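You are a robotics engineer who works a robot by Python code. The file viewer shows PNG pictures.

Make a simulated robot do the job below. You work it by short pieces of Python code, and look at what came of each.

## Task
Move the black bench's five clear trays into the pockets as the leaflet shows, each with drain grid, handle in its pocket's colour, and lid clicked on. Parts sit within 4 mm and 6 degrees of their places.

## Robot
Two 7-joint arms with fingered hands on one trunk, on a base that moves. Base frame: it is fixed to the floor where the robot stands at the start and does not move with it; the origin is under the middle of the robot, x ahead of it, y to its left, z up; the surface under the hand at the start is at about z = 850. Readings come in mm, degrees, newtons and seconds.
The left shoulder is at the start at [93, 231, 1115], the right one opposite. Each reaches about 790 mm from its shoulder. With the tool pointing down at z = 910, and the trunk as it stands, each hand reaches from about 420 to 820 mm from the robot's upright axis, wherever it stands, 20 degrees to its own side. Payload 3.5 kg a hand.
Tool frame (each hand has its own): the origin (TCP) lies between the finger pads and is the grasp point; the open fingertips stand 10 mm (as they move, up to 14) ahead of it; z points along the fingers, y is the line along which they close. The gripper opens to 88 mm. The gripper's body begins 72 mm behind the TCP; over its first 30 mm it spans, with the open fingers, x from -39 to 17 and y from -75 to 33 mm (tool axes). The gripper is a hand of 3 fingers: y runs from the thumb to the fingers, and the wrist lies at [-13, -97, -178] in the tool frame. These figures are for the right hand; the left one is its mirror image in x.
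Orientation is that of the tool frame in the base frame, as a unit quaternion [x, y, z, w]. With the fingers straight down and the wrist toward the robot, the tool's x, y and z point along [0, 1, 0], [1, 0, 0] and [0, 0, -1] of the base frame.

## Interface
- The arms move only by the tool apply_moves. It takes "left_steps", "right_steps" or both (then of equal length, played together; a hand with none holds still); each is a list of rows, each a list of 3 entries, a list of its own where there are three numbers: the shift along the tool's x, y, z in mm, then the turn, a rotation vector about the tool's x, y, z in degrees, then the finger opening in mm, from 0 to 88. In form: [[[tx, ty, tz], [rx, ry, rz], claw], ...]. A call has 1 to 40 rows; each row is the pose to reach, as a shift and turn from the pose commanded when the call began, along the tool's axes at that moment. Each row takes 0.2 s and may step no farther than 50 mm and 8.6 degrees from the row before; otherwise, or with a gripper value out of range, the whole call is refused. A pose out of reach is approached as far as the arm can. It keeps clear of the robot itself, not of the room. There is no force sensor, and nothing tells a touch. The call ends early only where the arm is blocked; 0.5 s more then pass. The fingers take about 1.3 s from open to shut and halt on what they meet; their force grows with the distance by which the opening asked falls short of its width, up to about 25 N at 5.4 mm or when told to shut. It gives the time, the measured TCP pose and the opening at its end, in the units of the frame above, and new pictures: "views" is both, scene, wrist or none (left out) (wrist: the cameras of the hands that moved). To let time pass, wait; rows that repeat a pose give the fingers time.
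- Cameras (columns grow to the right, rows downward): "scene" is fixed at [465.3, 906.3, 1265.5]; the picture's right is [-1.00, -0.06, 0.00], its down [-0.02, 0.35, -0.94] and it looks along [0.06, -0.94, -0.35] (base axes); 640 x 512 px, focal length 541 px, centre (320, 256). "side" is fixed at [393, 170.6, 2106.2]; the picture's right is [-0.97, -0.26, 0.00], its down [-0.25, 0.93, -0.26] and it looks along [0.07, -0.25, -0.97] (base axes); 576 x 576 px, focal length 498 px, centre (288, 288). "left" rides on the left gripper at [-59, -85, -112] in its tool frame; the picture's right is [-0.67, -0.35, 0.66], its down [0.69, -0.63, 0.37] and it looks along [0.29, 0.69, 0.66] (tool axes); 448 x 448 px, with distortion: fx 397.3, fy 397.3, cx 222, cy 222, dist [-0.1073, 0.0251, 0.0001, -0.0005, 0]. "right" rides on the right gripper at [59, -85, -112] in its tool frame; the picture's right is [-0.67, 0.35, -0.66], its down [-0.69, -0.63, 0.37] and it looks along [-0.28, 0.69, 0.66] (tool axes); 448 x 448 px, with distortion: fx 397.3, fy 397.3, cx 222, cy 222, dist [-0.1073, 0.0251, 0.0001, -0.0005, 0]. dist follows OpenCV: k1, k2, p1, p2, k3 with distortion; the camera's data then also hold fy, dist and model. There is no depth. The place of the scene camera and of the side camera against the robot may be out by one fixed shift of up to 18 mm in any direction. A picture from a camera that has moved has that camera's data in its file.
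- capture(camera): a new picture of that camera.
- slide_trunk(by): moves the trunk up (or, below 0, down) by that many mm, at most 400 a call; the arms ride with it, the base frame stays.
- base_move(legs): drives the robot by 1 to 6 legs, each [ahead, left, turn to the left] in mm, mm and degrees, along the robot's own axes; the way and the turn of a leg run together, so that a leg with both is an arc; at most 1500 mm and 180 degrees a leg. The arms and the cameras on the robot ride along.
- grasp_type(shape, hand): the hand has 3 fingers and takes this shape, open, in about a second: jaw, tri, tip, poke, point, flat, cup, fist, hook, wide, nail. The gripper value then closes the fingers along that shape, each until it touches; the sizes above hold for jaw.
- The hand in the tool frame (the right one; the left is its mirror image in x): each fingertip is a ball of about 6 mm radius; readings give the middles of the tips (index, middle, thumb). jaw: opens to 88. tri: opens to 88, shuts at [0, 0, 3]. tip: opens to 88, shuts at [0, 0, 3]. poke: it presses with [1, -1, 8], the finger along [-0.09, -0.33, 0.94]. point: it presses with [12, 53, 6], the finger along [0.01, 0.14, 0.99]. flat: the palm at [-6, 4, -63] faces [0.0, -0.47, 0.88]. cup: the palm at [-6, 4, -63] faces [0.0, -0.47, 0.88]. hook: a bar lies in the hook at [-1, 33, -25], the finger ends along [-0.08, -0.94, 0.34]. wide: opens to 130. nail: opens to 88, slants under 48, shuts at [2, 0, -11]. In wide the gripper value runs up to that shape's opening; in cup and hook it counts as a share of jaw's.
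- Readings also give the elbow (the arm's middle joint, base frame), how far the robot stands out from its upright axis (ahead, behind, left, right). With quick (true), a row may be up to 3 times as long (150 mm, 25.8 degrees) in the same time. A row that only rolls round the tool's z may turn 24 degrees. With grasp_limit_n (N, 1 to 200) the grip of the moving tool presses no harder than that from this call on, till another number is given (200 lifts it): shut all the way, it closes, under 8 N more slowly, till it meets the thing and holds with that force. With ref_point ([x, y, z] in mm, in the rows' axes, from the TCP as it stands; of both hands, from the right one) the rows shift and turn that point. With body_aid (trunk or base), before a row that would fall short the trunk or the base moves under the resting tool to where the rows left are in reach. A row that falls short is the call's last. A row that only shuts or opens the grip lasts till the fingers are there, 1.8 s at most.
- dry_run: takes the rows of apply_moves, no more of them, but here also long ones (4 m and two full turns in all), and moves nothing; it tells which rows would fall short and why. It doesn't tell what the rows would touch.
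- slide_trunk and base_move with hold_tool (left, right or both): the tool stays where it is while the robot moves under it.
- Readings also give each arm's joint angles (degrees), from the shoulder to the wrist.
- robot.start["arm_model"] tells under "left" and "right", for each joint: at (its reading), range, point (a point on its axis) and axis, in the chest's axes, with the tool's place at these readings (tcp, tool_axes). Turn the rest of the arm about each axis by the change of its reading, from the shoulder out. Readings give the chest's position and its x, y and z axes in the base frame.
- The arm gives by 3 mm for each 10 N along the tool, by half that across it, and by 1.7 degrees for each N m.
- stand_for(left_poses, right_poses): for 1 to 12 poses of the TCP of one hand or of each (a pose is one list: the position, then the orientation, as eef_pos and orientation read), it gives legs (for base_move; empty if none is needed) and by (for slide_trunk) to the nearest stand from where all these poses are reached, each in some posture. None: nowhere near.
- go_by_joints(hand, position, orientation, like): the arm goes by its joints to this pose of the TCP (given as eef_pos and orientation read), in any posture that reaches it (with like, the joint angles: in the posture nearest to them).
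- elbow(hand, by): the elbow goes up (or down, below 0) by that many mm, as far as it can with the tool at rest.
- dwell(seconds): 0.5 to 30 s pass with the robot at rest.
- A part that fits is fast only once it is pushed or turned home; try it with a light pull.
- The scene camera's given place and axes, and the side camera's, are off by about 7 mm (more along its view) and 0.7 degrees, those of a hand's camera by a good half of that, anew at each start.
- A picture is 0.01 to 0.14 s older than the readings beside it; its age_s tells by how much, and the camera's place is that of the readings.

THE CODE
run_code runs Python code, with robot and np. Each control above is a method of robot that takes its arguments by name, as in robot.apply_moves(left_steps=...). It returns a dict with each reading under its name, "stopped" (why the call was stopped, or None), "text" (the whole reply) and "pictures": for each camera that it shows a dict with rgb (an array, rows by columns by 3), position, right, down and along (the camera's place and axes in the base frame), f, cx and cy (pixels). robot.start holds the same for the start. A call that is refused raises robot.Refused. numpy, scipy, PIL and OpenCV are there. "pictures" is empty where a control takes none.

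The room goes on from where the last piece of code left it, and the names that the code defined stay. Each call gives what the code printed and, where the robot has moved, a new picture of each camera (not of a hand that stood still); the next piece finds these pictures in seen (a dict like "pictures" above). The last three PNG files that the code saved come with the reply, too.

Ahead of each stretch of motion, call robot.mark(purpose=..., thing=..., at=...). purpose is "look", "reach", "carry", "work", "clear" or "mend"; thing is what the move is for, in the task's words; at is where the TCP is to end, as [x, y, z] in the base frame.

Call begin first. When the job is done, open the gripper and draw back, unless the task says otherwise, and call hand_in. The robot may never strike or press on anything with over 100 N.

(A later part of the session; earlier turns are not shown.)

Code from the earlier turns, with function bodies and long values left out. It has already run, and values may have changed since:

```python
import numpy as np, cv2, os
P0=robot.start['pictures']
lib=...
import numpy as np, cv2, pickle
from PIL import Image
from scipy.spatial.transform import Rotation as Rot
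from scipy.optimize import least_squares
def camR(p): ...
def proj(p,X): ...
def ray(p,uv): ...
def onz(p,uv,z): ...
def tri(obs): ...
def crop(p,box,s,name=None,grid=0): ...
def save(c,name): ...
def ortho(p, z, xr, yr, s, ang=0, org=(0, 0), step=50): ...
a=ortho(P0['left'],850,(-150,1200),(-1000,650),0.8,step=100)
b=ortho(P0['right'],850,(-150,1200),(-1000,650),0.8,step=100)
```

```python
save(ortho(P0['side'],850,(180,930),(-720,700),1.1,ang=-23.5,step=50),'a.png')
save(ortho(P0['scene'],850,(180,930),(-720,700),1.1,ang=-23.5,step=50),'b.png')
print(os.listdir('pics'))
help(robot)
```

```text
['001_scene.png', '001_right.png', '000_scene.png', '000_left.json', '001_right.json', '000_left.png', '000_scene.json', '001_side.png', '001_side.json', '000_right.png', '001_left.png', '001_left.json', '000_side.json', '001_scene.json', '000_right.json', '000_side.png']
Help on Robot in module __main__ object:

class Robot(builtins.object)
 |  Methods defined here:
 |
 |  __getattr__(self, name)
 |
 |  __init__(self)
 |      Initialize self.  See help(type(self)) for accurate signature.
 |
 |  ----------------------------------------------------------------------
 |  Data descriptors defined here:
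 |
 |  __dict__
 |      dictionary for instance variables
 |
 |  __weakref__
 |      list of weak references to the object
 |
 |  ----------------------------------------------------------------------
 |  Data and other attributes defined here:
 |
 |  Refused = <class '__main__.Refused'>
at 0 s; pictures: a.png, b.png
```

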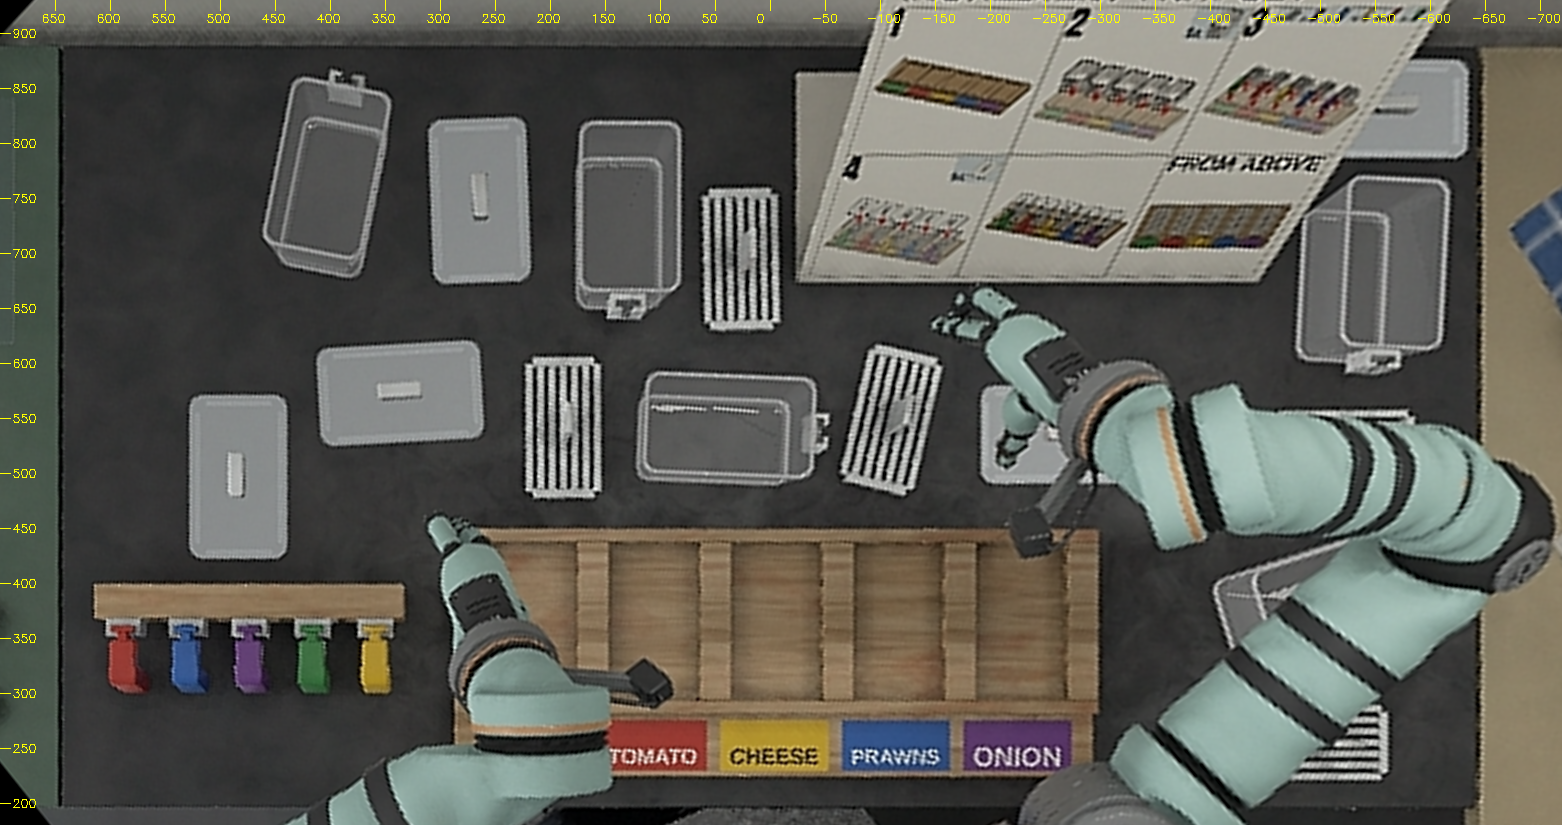

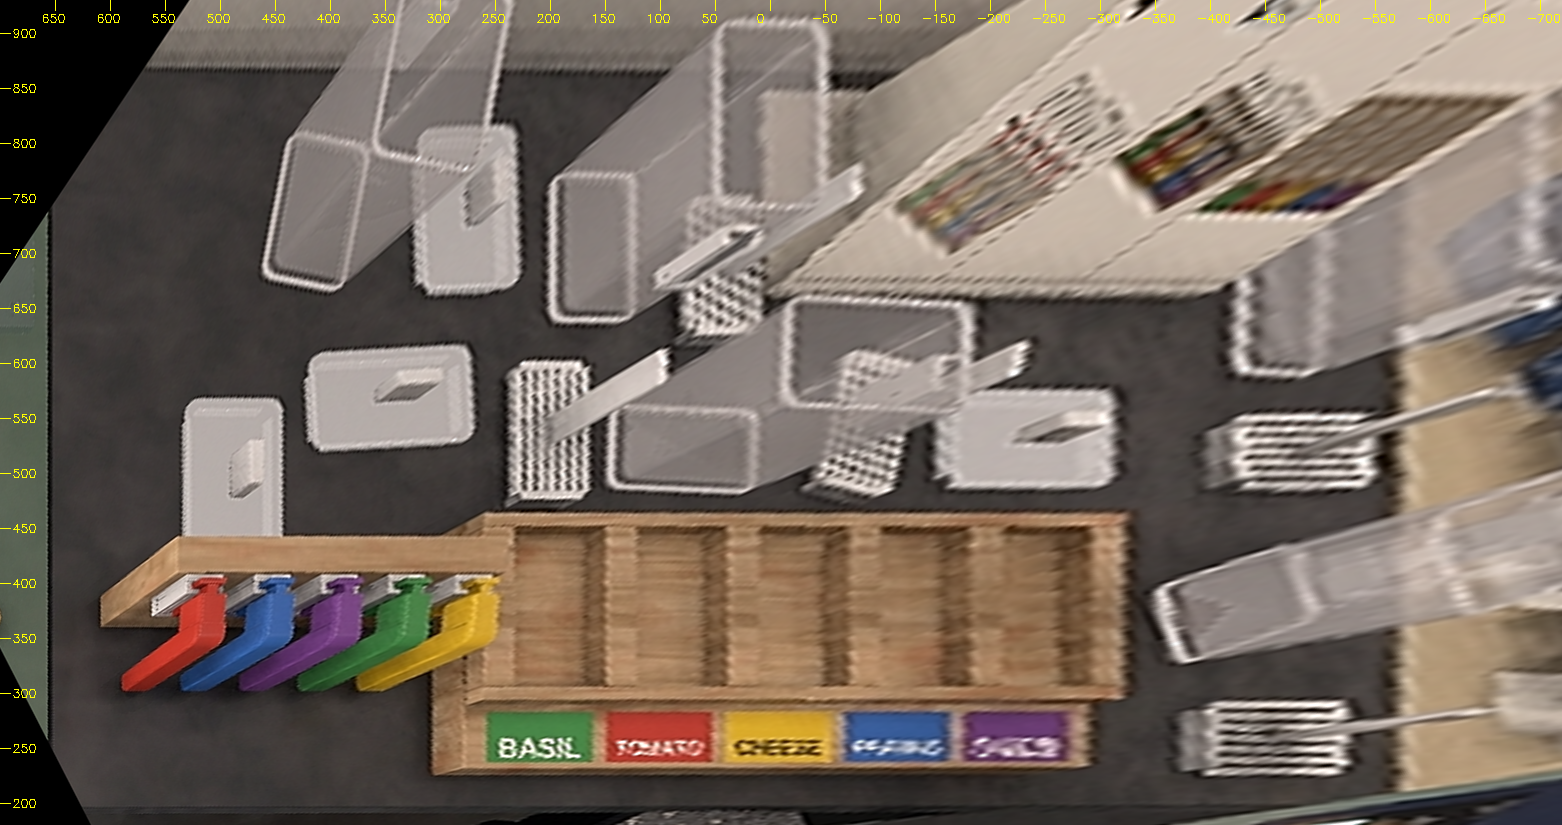

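```python
lib2 = r'''
from scipy.ndimage import map_coordinates, gaussian_filter1d
BA=-23.5
def Rz(a): return Rot.from_euler('z',a,degrees=True).as_matrix()
def B(u,v,z=0.): return Rz(BA)@np.array([u,v,z],float)
def toB(X): return np.asarray(X,float)@Rz(BA)
def T_of(pos,R):
    T=np.eye(4); T[:3,:3]=R; T[:3,3]=pos; return T
def Tp(T,X): return np.asarray(X,float)@T[:3,:3].T+T[:3,3]
def objT(q):  # u,v,z,yaw(bench) [,roll,pitch]
    R=Rz(BA+q[3])
    if len(q)>4: R=R@Rot.from_rotvec([q[4],q[5],0],degrees=True).as_matrix()
    return T_of(B(q[0],q[1],q[2]),R)
CAL={k:np.zeros(6) for k in ['scene','side','left','right']}
def cal(p,c=None):
    c=CAL[p['cam']] if c is None else c
    R=camR(p); q=dict(p)
    q['position']=np.asarray(p['position'])+c[:3]@R
    R2=Rot.from_rotvec(c[3:],degrees=True).as_matrix().T@R
    q['right'],q['down'],q['along']=R2
    return q
def rrect(a,b,r,z,n=(14,8,3),cx=0,cy=0):
    P=[];D=[]
    cs=[(a-r,b-r,0),(-(a-r),b-r,90),(-(a-r),-(b-r),180),(a-r,-(b-r),270)]
    for i,(x,y,a0) in enumerate(cs):
        for t in (np.arange(n[2])+.5)/n[2]:
            an=np.radians(a0+90*t); P.append([x+r*np.cos(an),y+r*np.sin(an),z]); D.append([-np.sin(an),np.cos(an),0])
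        an=np.radians(a0+90); x2,y2,_=cs[(i+1)%4]; m=n[i%2]
        for t in (np.arange(m)+.5)/m:
            P.append([x+(x2-x)*t+r*np.cos(an),y+(y2-y)*t+r*np.sin(an),z]); D.append([-np.sin(an),np.cos(an),0])
    P=np.array(P); P[:,0]+=cx; P[:,1]+=cy
    return P,np.array(D)
def seg(p,q,n):
    p=np.array(p,float);q=np.array(q,float); t=(np.arange(n)+.5)/n
    return p+(q-p)*t[:,None], np.tile((q-p)/np.linalg.norm(q-p),(n,1))
def cat(*cs): return np.concatenate([c[0] for c in cs]),np.concatenate([c[1] for c in cs])
def gray(p):
    if '_g' not in p: p['_g']=p['rgb'].astype(np.float32).mean(2)
    return p['_g']
def measure(p,pc,P,D,kind,w=3,thr=6,img=None,sig=0.6):
    # kind: ridge, in (brighter on the left of the run seen from above), out, any
    g=gray(p) if img is None else img
    uv=proj(pc,P); t=proj(pc,P+D*0.5)-uv; t/=np.linalg.norm(t,axis=1,keepdims=True)+1e-9
    n=np.stack([t[:,1],-t[:,0]],1)
    s=np.arange(-w-3,w+3.01,0.25)
    prof=0
    for k in (-1,0,1):
        xy=uv[:,None,:]+n[:,None,:]*s[None,:,None]+t[:,None,:]*k
        prof=prof+map_coordinates(g,[xy[...,1],xy[...,0]],order=1,mode='nearest')/3
    if kind=='ridge': r=-gaussian_filter1d(prof,max(sig,0.8)*4,axis=1,order=2)*16*2
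    elif kind=='valley': r=gaussian_filter1d(prof,max(sig,0.8)*4,axis=1,order=2)*16*2
    else:
        r=gaussian_filter1d(prof,sig*4,axis=1,order=1)*4
        r=r if kind=='in' else (-r if kind=='out' else abs(r))
    m=abs(s)<=w; rr=np.where(m[None],r*(1-0.25*(s[None]/w)**2),-1e9); i=rr.argmax(1); ar=np.arange(len(P))
    a,b,c=r[ar,i-1],r[ar,i],r[ar,i+1]
    den=a-2*b+c; off=np.where(den<-1e-9,0.5*(a-c)/np.minimum(den,-1e-9),0)
    ok=(b>thr)&(abs(off)<1.0)&(den<0)&(abs(s[i])<w)
    H,W=g.shape; ok&=(uv[:,0]>3)&(uv[:,0]<W-4)&(uv[:,1]>3)&(uv[:,1]<H-4)
    q=uv+n*(s[i]+off*0.25)[:,None]
    if p.get('mask') is not None:
        ii=np.clip(np.round(q).astype(int),0,[W-1,H-1]); ok&=~p['mask'][ii[:,1],ii[:,0]]
    return q,n,ok
def draw(p,items,box=None,s=3,name=None,pts=None,grid=0):
    H,W=p['rgb'].shape[:2]
    pc=cal(p)
    if box is None: box=(0,0,W,H)
    if isinstance(box,str):
        uv=np.concatenate([proj(pc,P) for P in items]); x0,y0=np.maximum(uv.min(0)-15,0).astype(int); x1,y1=np.minimum(uv.max(0)+15,[W,H]).astype(int); box=(x0,y0,x1,y1)
        s=max(1,min(10,int(1000/max(x1-x0,y1-y0))))
    c=crop(p,box,s,grid=grid)
    cols=[(255,0,0),(0,255,0),(0,200,255),(255,0,255),(255,255,0)]
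    for k,P in enumerate(items):
        for u in proj(cal(p),P):
            if u[0]>-1000: cv2.circle(c,(int((u[0]-box[0]+.5)*s*16),int((u[1]-box[1]+.5)*s*16)),20,cols[k%5],-1,cv2.LINE_AA,4)
    if pts is not None:
        for u in pts: cv2.circle(c,(int((u[0]-box[0]+.5)*s*16),int((u[1]-box[1]+.5)*s*16)),16,(255,255,0),-1,cv2.LINE_AA,4)
    if name: save(c,name)
    return c
'''
open('lib2.py','w').write(lib2); exec(lib2)
PICS=[]
def reg(pics,r=None,tag=''):
    out={}
    for k,p in pics.items():
        p=dict(p); p['cam']=k; p['tag']=tag; p['id']=len(PICS)
        if r is not None:
            p['r']={kk:vv for kk,vv in r.items() if kk not in('pictures','text','arm_model')}
        PICS.append(p); out[k]=p
    return out
S0=reg(P0,robot.start,'start')
# rough heights by triangulation in the hand cameras
crop(S0['left'],(220,30,420,200),6,'a.png',grid=10)
crop(S0['right'],(0,40,180,290),5,'b.png',grid=10)
crop(S0['scene'],(185,220,365,310),8,'c.png',grid=10)
```

```text
at 0 s; pictures: a.png, b.png, c.png
```

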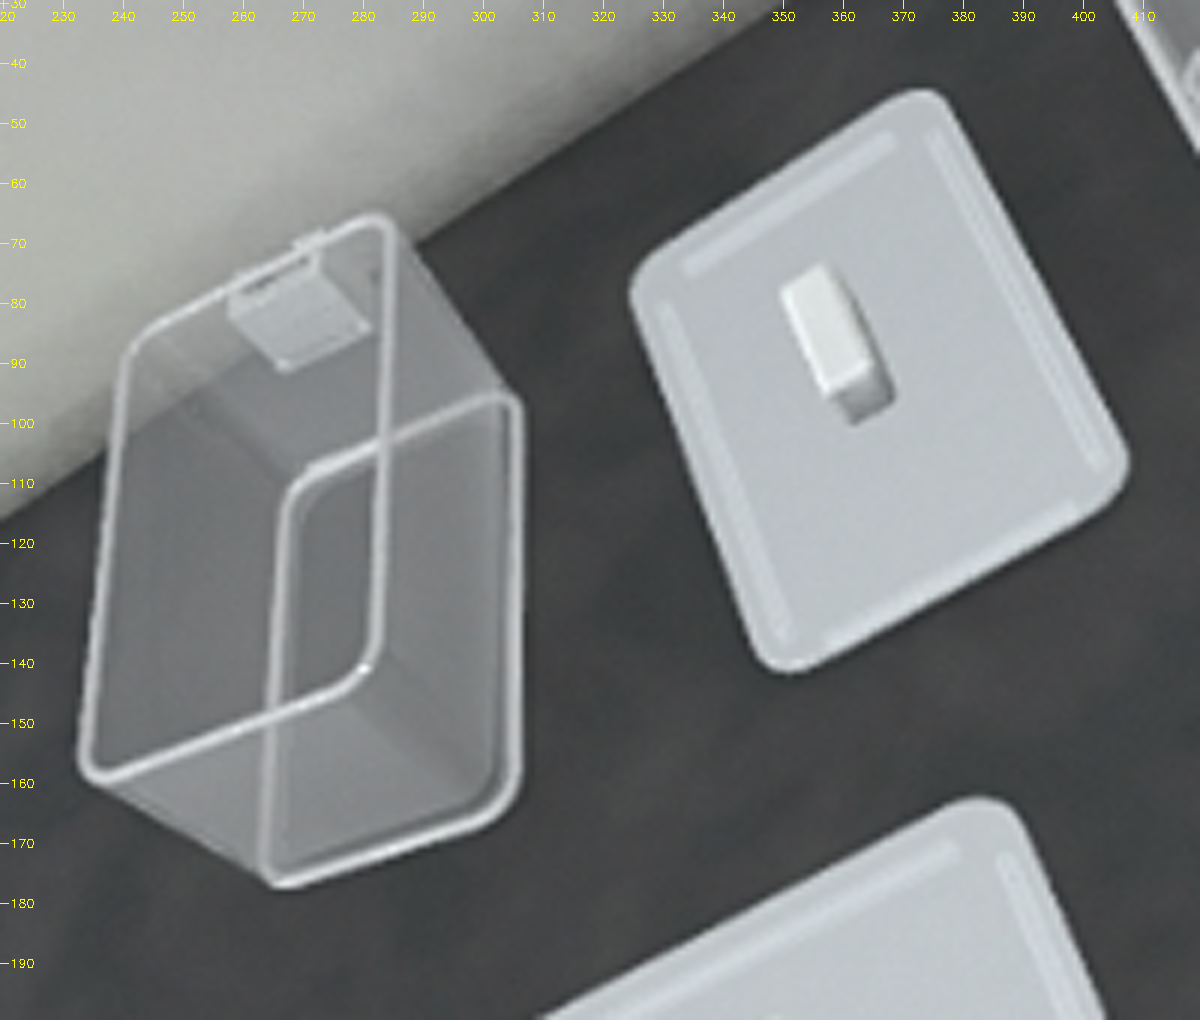

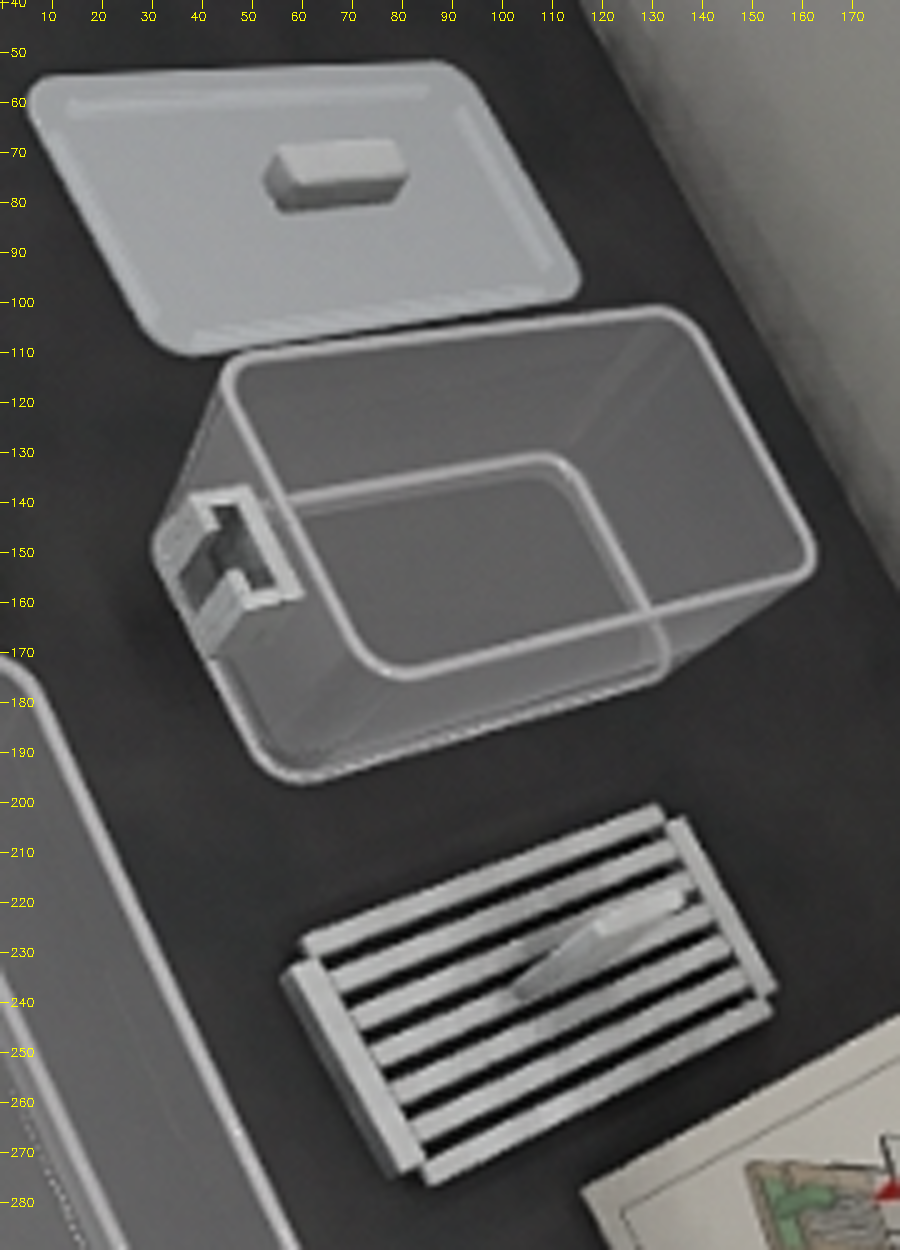

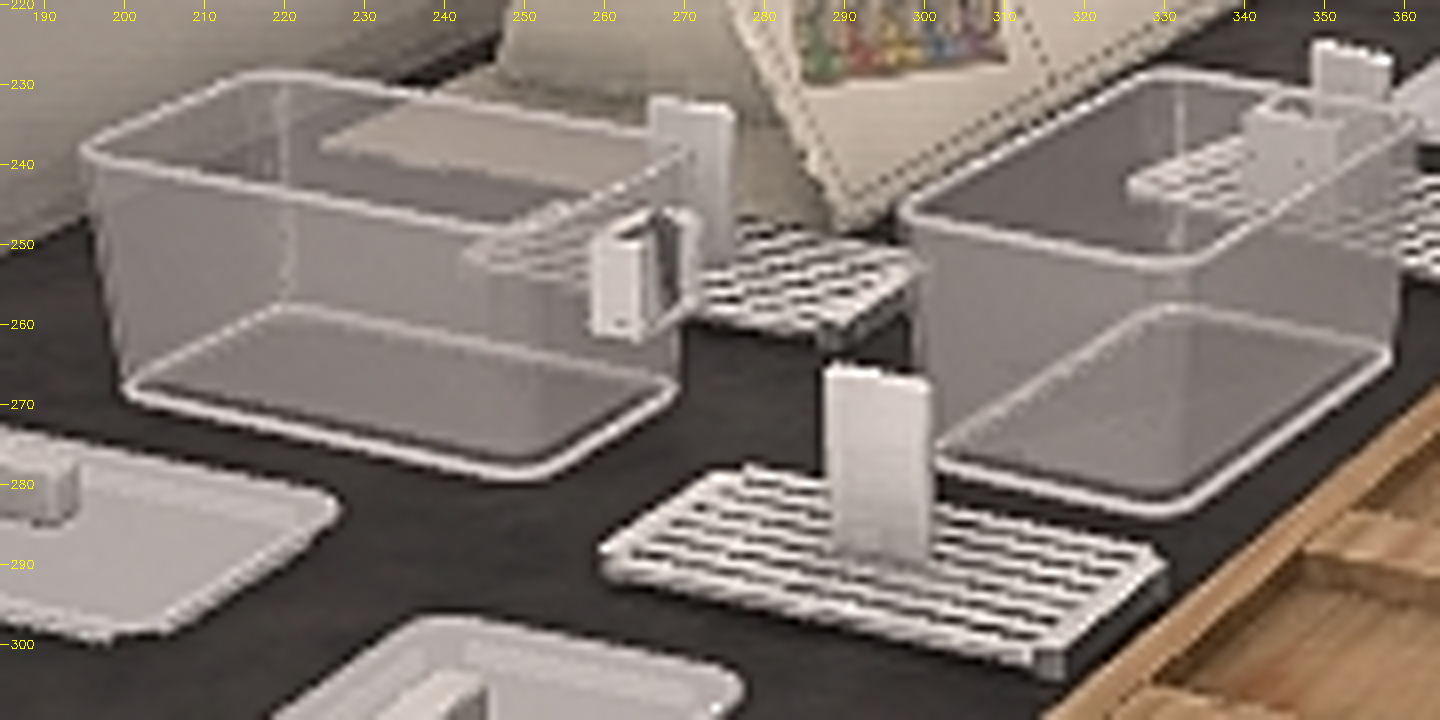

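```python
SH=dict(zb=850., ta=73.5,tb=43.5,tr=10.5,tH=69., ba=68.,bb=38.,br=9.,bz=1.5,
        la=75.,lb=45.,lr=12.,lz=7., ga=64.,gb=35.,gz=9.)
OB={'T1':[748,408,0,171],'T2':[718,137,0,0],'T3':[529,52,0,90],'T4':[668,-518,0,0],'T5':[383,-467,0,107],
    'L1':[496,482,0,0],'L2':[572,336,0,92],'L3':[746,264,0,1],'L4':[533,-262,0,90],'L5':[828,-555,0,90],
    'G1':[540,188,0,0],'G2':[692,28,0,0],'G3':[547,-107,0,-12],'G4':[521,-515,0,90],'G5':[255,-490,0,90]}
OB={k:np.array(v,float) for k,v in OB.items()}
def curves(cls,S):
    if cls=='T': return {'rim':(rrect(S['ta'],S['tb'],S['tr'],S['tH']),'ridge'),'bot':(rrect(S['ba'],S['bb'],S['br'],S['bz']),'ridge')}
    if cls=='L': return {'out':(rrect(S['la'],S['lb'],S['lr'],S['lz']),'in')}
    if cls=='G':
        a,b,z=S['ga'],S['gb'],S['gz']
        return {'out':(cat(seg([a-8,b,z],[-a+8,b,z],10),seg([-a,b-8,z],[-a,-b+8,z],6),seg([-a+8,-b,z],[a-8,-b,z],10),seg([a,-b+8,z],[a,b-8,z],6)),'in')}
def oT(q,S):
    q=np.array(q,float); q[2]+=S['zb']; return objT(q)
def wcurves(name,q=None,S=None):
    S=SH if S is None else S; q=OB[name] if q is None else q
    T=oT(q,S)
    return {k:(Tp(T,P),D@T[:3,:3].T,kind) for k,((P,D),kind) in curves(name[0],S).items()}
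def allpts(names): return [np.concatenate([c[0] for c in wcurves(n).values()]) for n in names]
draw(S0['side'],allpts(OB),(70,30,520,480),3,'a.png')
draw(S0['scene'],allpts(OB),(70,160,540,410),3,'b.png')
save(np.hstack([draw(S0['left'],allpts(OB),(150,0,448,448),2),draw(S0['right'],allpts(OB),(0,0,250,448),2)]),'c.png')
```

```text
at 0 s; pictures: a.png, b.png, c.png
```

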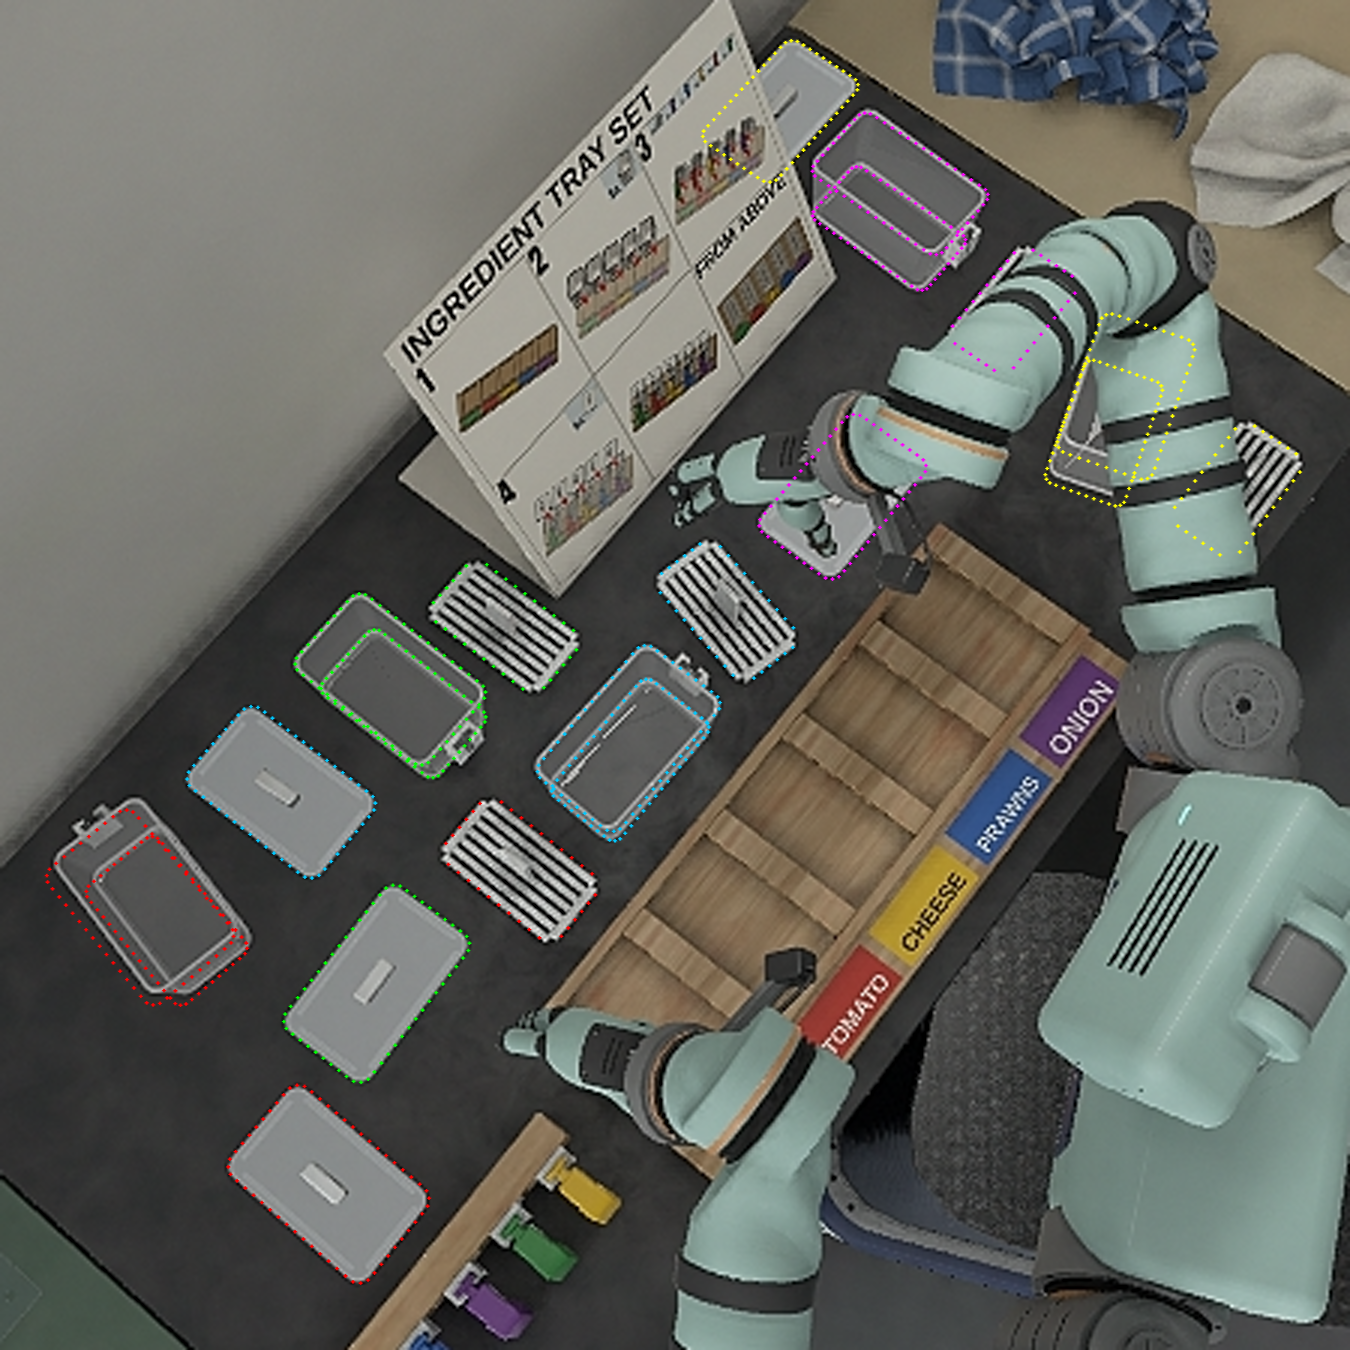

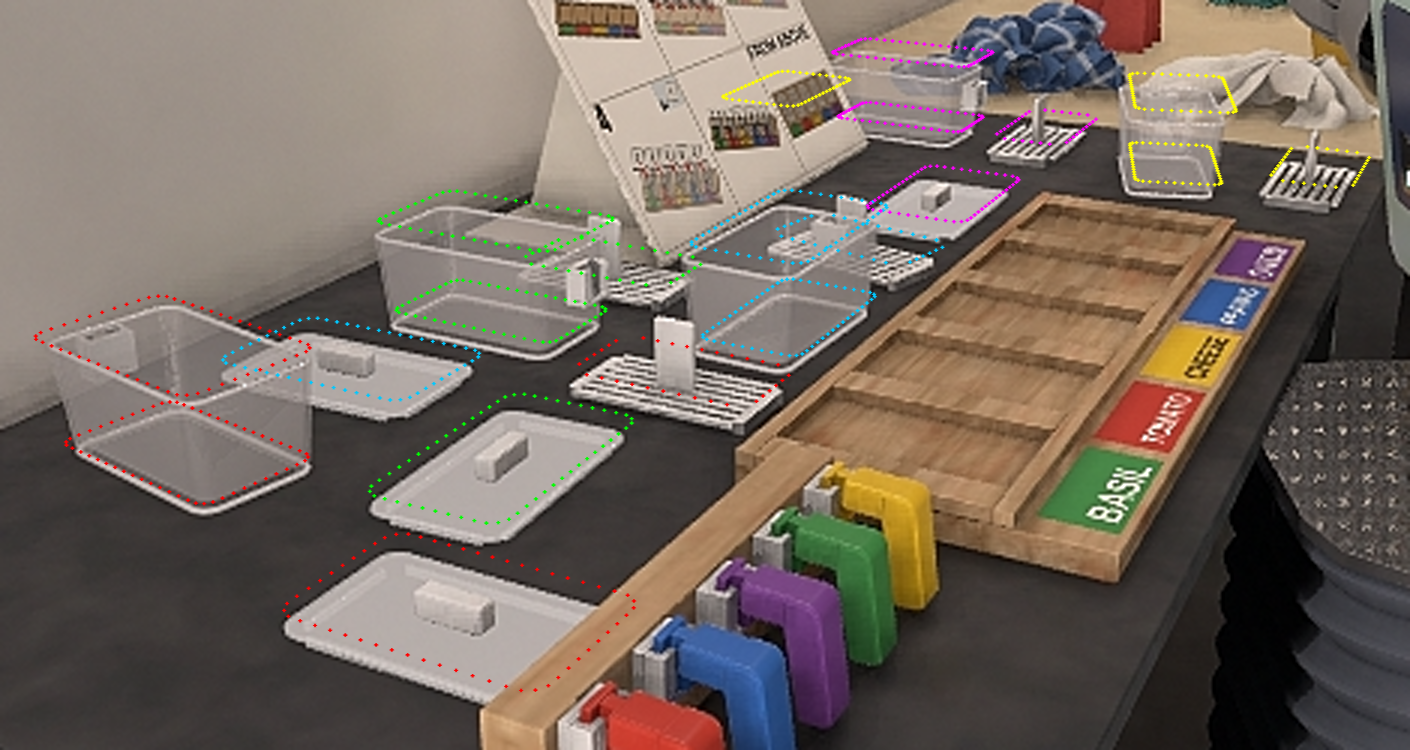

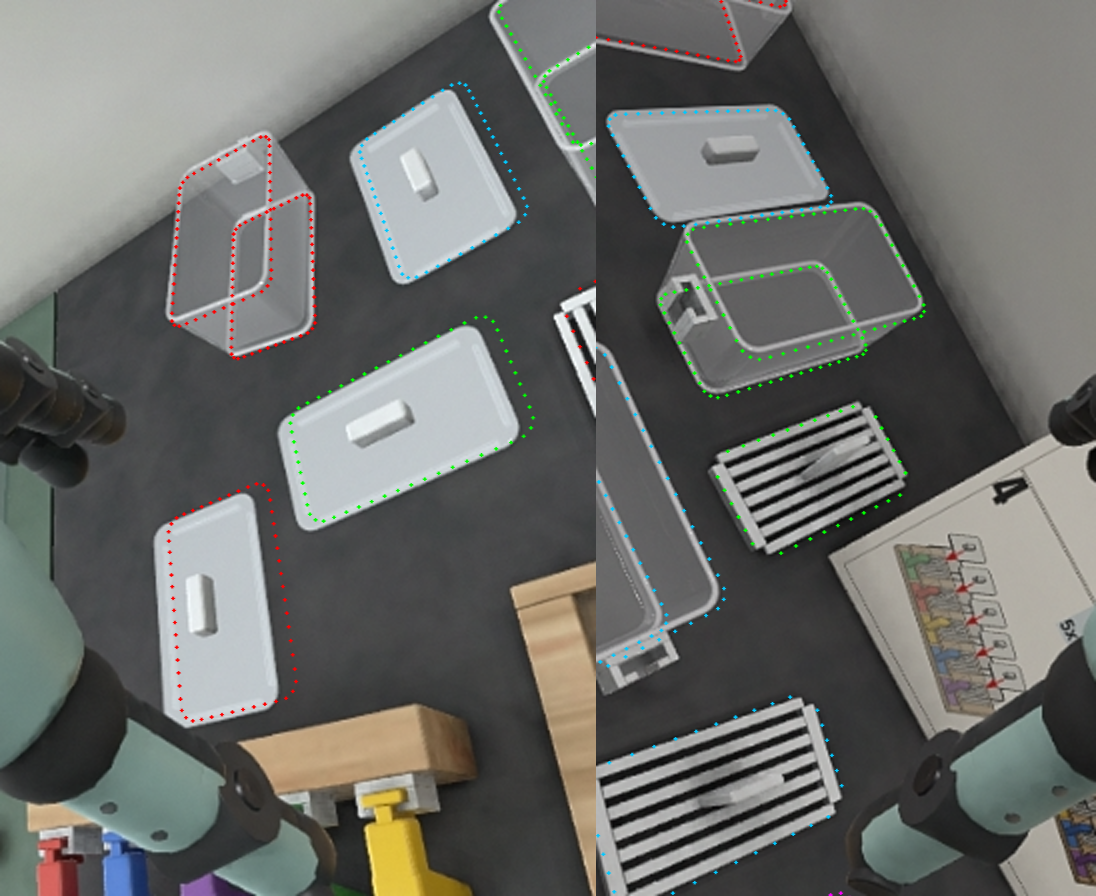

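```python
lib3 = r'''
def shifted(pc,d):
    q=dict(pc); q['cx']=pc['cx']+d[0]; q['cy']=pc['cy']+d[1]; return q
def coarse(p,name,rad=10):
    pc=cal(p); g=gray(p); gs=cv2.GaussianBlur(g,(0,0),0.8); H,W=g.shape
    dx,dy=np.meshgrid(np.arange(-rad,rad+.1,.5),np.arange(-rad,rad+.1,.5)); sc=np.zeros(dx.shape)
    for k,(P,D,kind) in wcurves(name).items():
        uv=proj(pc,P); t=proj(pc,P+D*.5)-uv; t/=np.linalg.norm(t,axis=1,keepdims=True)+1e-9; n=np.stack([t[:,1],-t[:,0]],1)
        def f(o): return map_coordinates(gs,[(uv[:,1]+o*n[:,1])[:,None,None]+dy,(uv[:,0]+o*n[:,0])[:,None,None]+dx],order=1,mode='nearest')
        if kind=='ridge': r=f(0)-np.maximum(f(2.5),f(-2.5))
        else:
            r=(f(1.5)-f(-1.5))/2
            r=r if kind=='in' else (-r if kind=='out' else abs(r))
        sc+=np.clip(r,0,30).sum(0)
    i=np.unravel_index(sc.argmax(),sc.shape); return np.array([dx[i],dy[i]])
def observe(p,name,w=2.5,rad=0,thr=None,only=None):
    pc=cal(p)
    if rad: pc=shifted(pc,coarse(p,name,rad))
    out=[]
    for k,(P,D,kind) in wcurves(name).items():
        if only and k not in only: continue
        img=None
        if ':' in kind: kind,ch=kind.split(':'); img=chan(p,ch)
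        q,n,ok=measure(p,pc,P,D,kind,w=w,thr=thr or (9 if kind=='ridge' else 8),img=img)
        if ok.sum()>=3: out.append(dict(p=p,name=name,k=k,idx=np.where(ok)[0],q=q[ok],n=n[ok]))
    return out
def chan(p,ch):
    key='_c'+ch
    if key not in p:
        a=p['rgb'].astype(np.float32)
        if ch=='sat': p[key]=a.max(2)-a.min(2)
        elif ch=='rb': p[key]=a[...,0]-a[...,2]
        else: p[key]=a[...,'rgb'.index(ch)].copy()
    return p[key]
def robomask(p,grow=3):
    a=p['rgb'].astype(int); m=((a[...,1]-a[...,0]>14)&(a[...,2]-a[...,0]>6)&(a[...,1]-a[...,2]<25)&(a[...,1]>=a[...,2]-2)).astype(np.uint8)
    m=cv2.morphologyEx(m,cv2.MORPH_OPEN,np.ones((3,3),np.uint8))
    return cv2.dilate(m,np.ones((2*grow+1,2*grow+1),np.uint8))>0
def polymask(p,polys):
    m=np.zeros(p['rgb'].shape[:2],np.uint8)
    for q in polys: cv2.fillPoly(m,[np.round(np.array(q)).astype(np.int32)],1)
    return m>0
CSIG={'scene':[12,12,12,.6,.6,.6],'side':[12,12,12,.6,.6,.6],'left':[2.5,2.5,2.5,.3,.3,.3],'right':[2.5,2.5,2.5,.3,.3,.3]}
def bundle(obs,cams=(),shp=(),objs={},extra=None,apply=True,verbose=True,sig=0.35,ssig=3.):
    # objs: name -> list of free indices
    x0=[];lab=[]
    for c in cams: x0+=list(CAL[c]); lab+=[(0,c,i) for i in range(6)]
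    for s in shp: x0.append(SH[s]); lab.append((1,s,0))
    for n,ii in objs.items(): x0+=[OB[n][i] for i in ii]; lab+=[(2,n,i) for i in ii]
    x0=np.array(x0,float)
    def unpack(x):
        C={k:v.copy() for k,v in CAL.items()}; S=dict(SH); O={k:v.copy() for k,v in OB.items()}
        for (t,n,i),v in zip(lab,x):
            if t==0: C[n][i]=v
            elif t==1: S[n]=v
            else: O[n][i]=v
        return C,S,O
    cc={}
    def res(x,split=False):
        C,S,O=unpack(x); r=[]; pcs={}; Ts={}
        key=tuple(S.values())
        if cc.get('key')!=key: cc.clear(); cc['key']=key
        for o in obs:
            p=o['p']; n=o['name']
            if p['id'] not in pcs: pcs[p['id']]=cal(p,C[p['cam']])
            if n[0] not in cc: cc[n[0]]=curves(n[0],S)
            if n not in Ts: Ts[n]=oT(O[n],S)
            P=Tp(Ts[n],cc[n[0]][o['k']][0][0][o['idx']])
            r.append(((proj(pcs[p['id']],P)-o['q'])*o['n']).sum(1)/sig*o.get('w',1))
        if split: return r
        r=[np.sign(a)*np.sqrt(2*np.log1p(a*a/2)) for a in r]
        for c in cams: r.append(C[c]/np.array(CSIG[c])*2)
        r.append(np.array([(v-v0)/(ssig if t==1 else 50) for (t,n,i),v,v0 in zip(lab,x,x0) if t>0]))
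        if extra: r.append(extra(C,S,O))
        return np.concatenate(r)
    sol=least_squares(res,x0,max_nfev=25,x_scale='jac')
    C,S,O=unpack(sol.x)
    try: sd=np.sqrt(np.diag(np.linalg.inv(sol.jac.T@sol.jac)))
    except Exception: sd=sol.x*0
    if apply: CAL.update(C); SH.update(S); OB.update(O)
    if verbose:
        rs=res(sol.x,True); st={}
        for o,r in zip(obs,rs): st.setdefault((o['p']['cam'],o['p']['id']),[]).append(r*sig/o.get('w',1))
        print(' '.join('%s%d:n%d,%.2f'%(k[0],k[1],len(np.concatenate(v)),1.48*np.median(abs(np.concatenate(v)))) for k,v in st.items()))
        if verbose>1:
            for c in cams: print(c,np.round(C[c],2),np.round([s for l,s in zip(lab,sd) if l[:2]==(0,c)],2))
            if shp: print({s:round(S[s],2) for s in shp})
            for n in objs: print(n,np.round(O[n],2),np.round([s for l,s in zip(lab,sd) if l[:2]==(2,n)],2))
    return C,S,O
'''
open('lib3.py','w').write(lib3); exec(lib3)
np.set_printoptions(suppress=True,linewidth=170)
for k in ['side','left','right']: S0[k]['mask']=robomask(S0[k])
S0['side']['mask']|=polymask(S0['side'],[[(197,148),(312,28),(349,123),(256,230)],[(340,160),(385,160),(385,230),(355,215),(350,195)],[(380,150),(420,105),(470,95),(480,140),(500,240),(445,240),(437,145),(400,185)]])
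vis0={'side':['T1','T2','T3','T4','T5','L1','L2','L3','L4','L5','G1','G2','G3','G5'],'scene':['T1','T2','T3','T4','T5','L1','L2','L3','L4','G1','G4','G5'],
      'left':['T1','L1','L2','L3','T2'],'right':['T2','L3','G2','G3','T3','T1']}
OB['T1'][:2]=[750,402]
CAL['scene'][3]=0.55
obs=[o for c,ns in vis0.items() for n in ns for o in observe(S0[c],n,rad=9)]
allo={n:[0,1,3] for n in OB}
import time; t=time.time()
bundle(obs,cams=list(CAL),shp=['zb'],objs=allo,verbose=2,sig=1.0); print(time.time()-t)
```

```text
side3:n802,0.22 scene0:n834,0.40 left2:n310,0.27 right1:n274,0.44
scene [ -6.7   -5.24 -22.75   0.24   0.55  -0.2 ] [2.24 1.51 1.84 0.05 0.11 0.05]
side [ -0.86   5.07 -18.94   0.06   0.04  -0.04] [3.19 3.22 1.58 0.14 0.14 0.1 ]
left [ 1.3  -0.27  2.26  0.02  0.16 -0.26] [1.04 1.04 0.94 0.1  0.1  0.08]
right [ 0.8   1.11 -1.47  0.16 -0.12  0.05] [1.03 1.03 0.97 0.1  0.1  0.09]
{'zb': np.float64(849.25)}
T1 [751.59 405.82   0.   169.04] [1.19 1.25 0.27]
T2 [718.62 141.87   0.    -0.2 ] [1.08 1.17 0.23]
T3 [528.24  55.59   0.    87.65] [1.05 1.1  0.34]
T4 [ 670.16 -525.35    0.     -2.64] [1.71 1.73 0.59]
T5 [ 380.98 -482.31    0.    107.75] [1.61 1.69 0.55]
L1 [493.41 492.05   0.    -0.01] [1.19 1.17 0.32]
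L2 [569.8  343.59   0.    93.16] [1.07 1.12 0.3 ]
L3 [746.03 270.67   0.     1.95] [1.12 1.22 0.26]
L4 [ 531.47 -264.33    0.     89.92] [1.45 1.46 0.85]
L5 [ 831.67 -561.43    0.     90.03] [1.98 2.31 1.25]
G1 [537.94 194.86   0.     0.15] [1.18 1.23 0.89]
G2 [692.2   30.88   0.     1.02] [1.15 1.19 0.51]
G3 [ 545.19 -106.79    0.    -13.02] [1.18 1.18 0.49]
G4 [ 517.53 -516.97    0.     90.86] [1.93 4.16 1.79]
G5 [ 249.81 -497.24    0.     90.38] [1.72 2.26 1.06]
8.44884705543518
at 0 s; pictures: none, as the robot has not moved
```

```python
for it in range(2):
    obs=[o for c,ns in vis0.items() for n in ns for o in observe(S0[c],n,w=2)]
    bundle(obs,cams=list(CAL),shp=[s for s in SH if s!='bz'],objs=allo,verbose=1+it,sig=0.4)
draw(S0['scene'],allpts(OB),(70,160,540,410),3,'b.png')
sd=cal(S0['side']); sc=cal(S0['scene'])
save(ortho(sd,SH['zb']+20,(190,480),(-320,640),1.6,ang=BA,step=20),'a.png')
save(ortho(sc,SH['zb']+20,(190,480),(-320,640),1.6,ang=BA,step=20),'c.png')
```

```text
side3:n802,0.11 scene0:n834,0.19 left2:n315,0.15 right1:n289,0.14
side3:n795,0.10 scene0:n824,0.18 left2:n310,0.14 right1:n293,0.12
scene [ -1.44 -11.68 -13.02   0.17   0.45  -0.17] [1.93 1.48 3.21 0.02 0.09 0.04]
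side [ 0.13  1.16 -5.02 -0.16  0.07  0.  ] [1.83 1.89 3.05 0.08 0.08 0.09]
left [ 1.77 -1.64  1.28 -0.04  0.2  -0.23] [0.95 0.95 0.88 0.08 0.07 0.07]
right [-1.28 -0.29 -1.5   0.16 -0.19  0.15] [0.98 0.97 0.9  0.07 0.06 0.07]
{'zb': np.float64(855.54), 'ta': np.float64(71.56), 'tb': np.float64(42.09), 'tr': np.float64(11.77), 'tH': np.float64(69.27), 'ba': np.float64(67.17), 'bb': np.float64(37.38), 'br': np.float64(12.01), 'la': np.float64(74.14), 'lb': np.float64(44.39), 'lr': np.float64(13.31), 'lz': np.float64(7.45), 'ga': np.float64(63.27), 'gb': np.float64(33.74), 'gz': np.float64(7.95)}
T1 [744.94 401.33   0.   168.67] [1.71 1.5  0.13]
T2 [711.98 141.75   0.    -0.23] [1.55 1.08 0.12]
T3 [524.88  56.43   0.    87.65] [1.1  0.98 0.14]
T4 [ 663.55 -513.47    0.     -2.92] [1.76 2.39 0.26]
T5 [ 379.37 -471.36    0.    107.82] [1.35 2.2  0.26]
L1 [490.79 486.23   0.    -0.01] [1.2  1.61 0.16]
L2 [566.01 339.91   0.    93.12] [1.24 1.26 0.15]
L3 [739.44 268.12   0.     1.95] [1.66 1.24 0.14]
L4 [ 527.6  -258.26    0.     89.99] [1.31 1.6  0.4 ]
L5 [ 821.91 -548.32    0.     89.67] [2.21 2.65 0.58]
G1 [535.18 192.82   0.     0.28] [1.16 1.04 0.37]
G2 [686.75  32.55   0.     0.94] [1.51 1.09 0.2 ]
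G3 [ 541.63 -102.85    0.    -13.24] [1.2  1.21 0.19]
G4 [ 515.35 -511.08    0.     90.77] [1.59 2.96 0.76]
G5 [ 250.35 -487.44    0.     90.13] [1.41 2.33 0.44]
at 0 s; pictures: b.png, a.png, c.png
```

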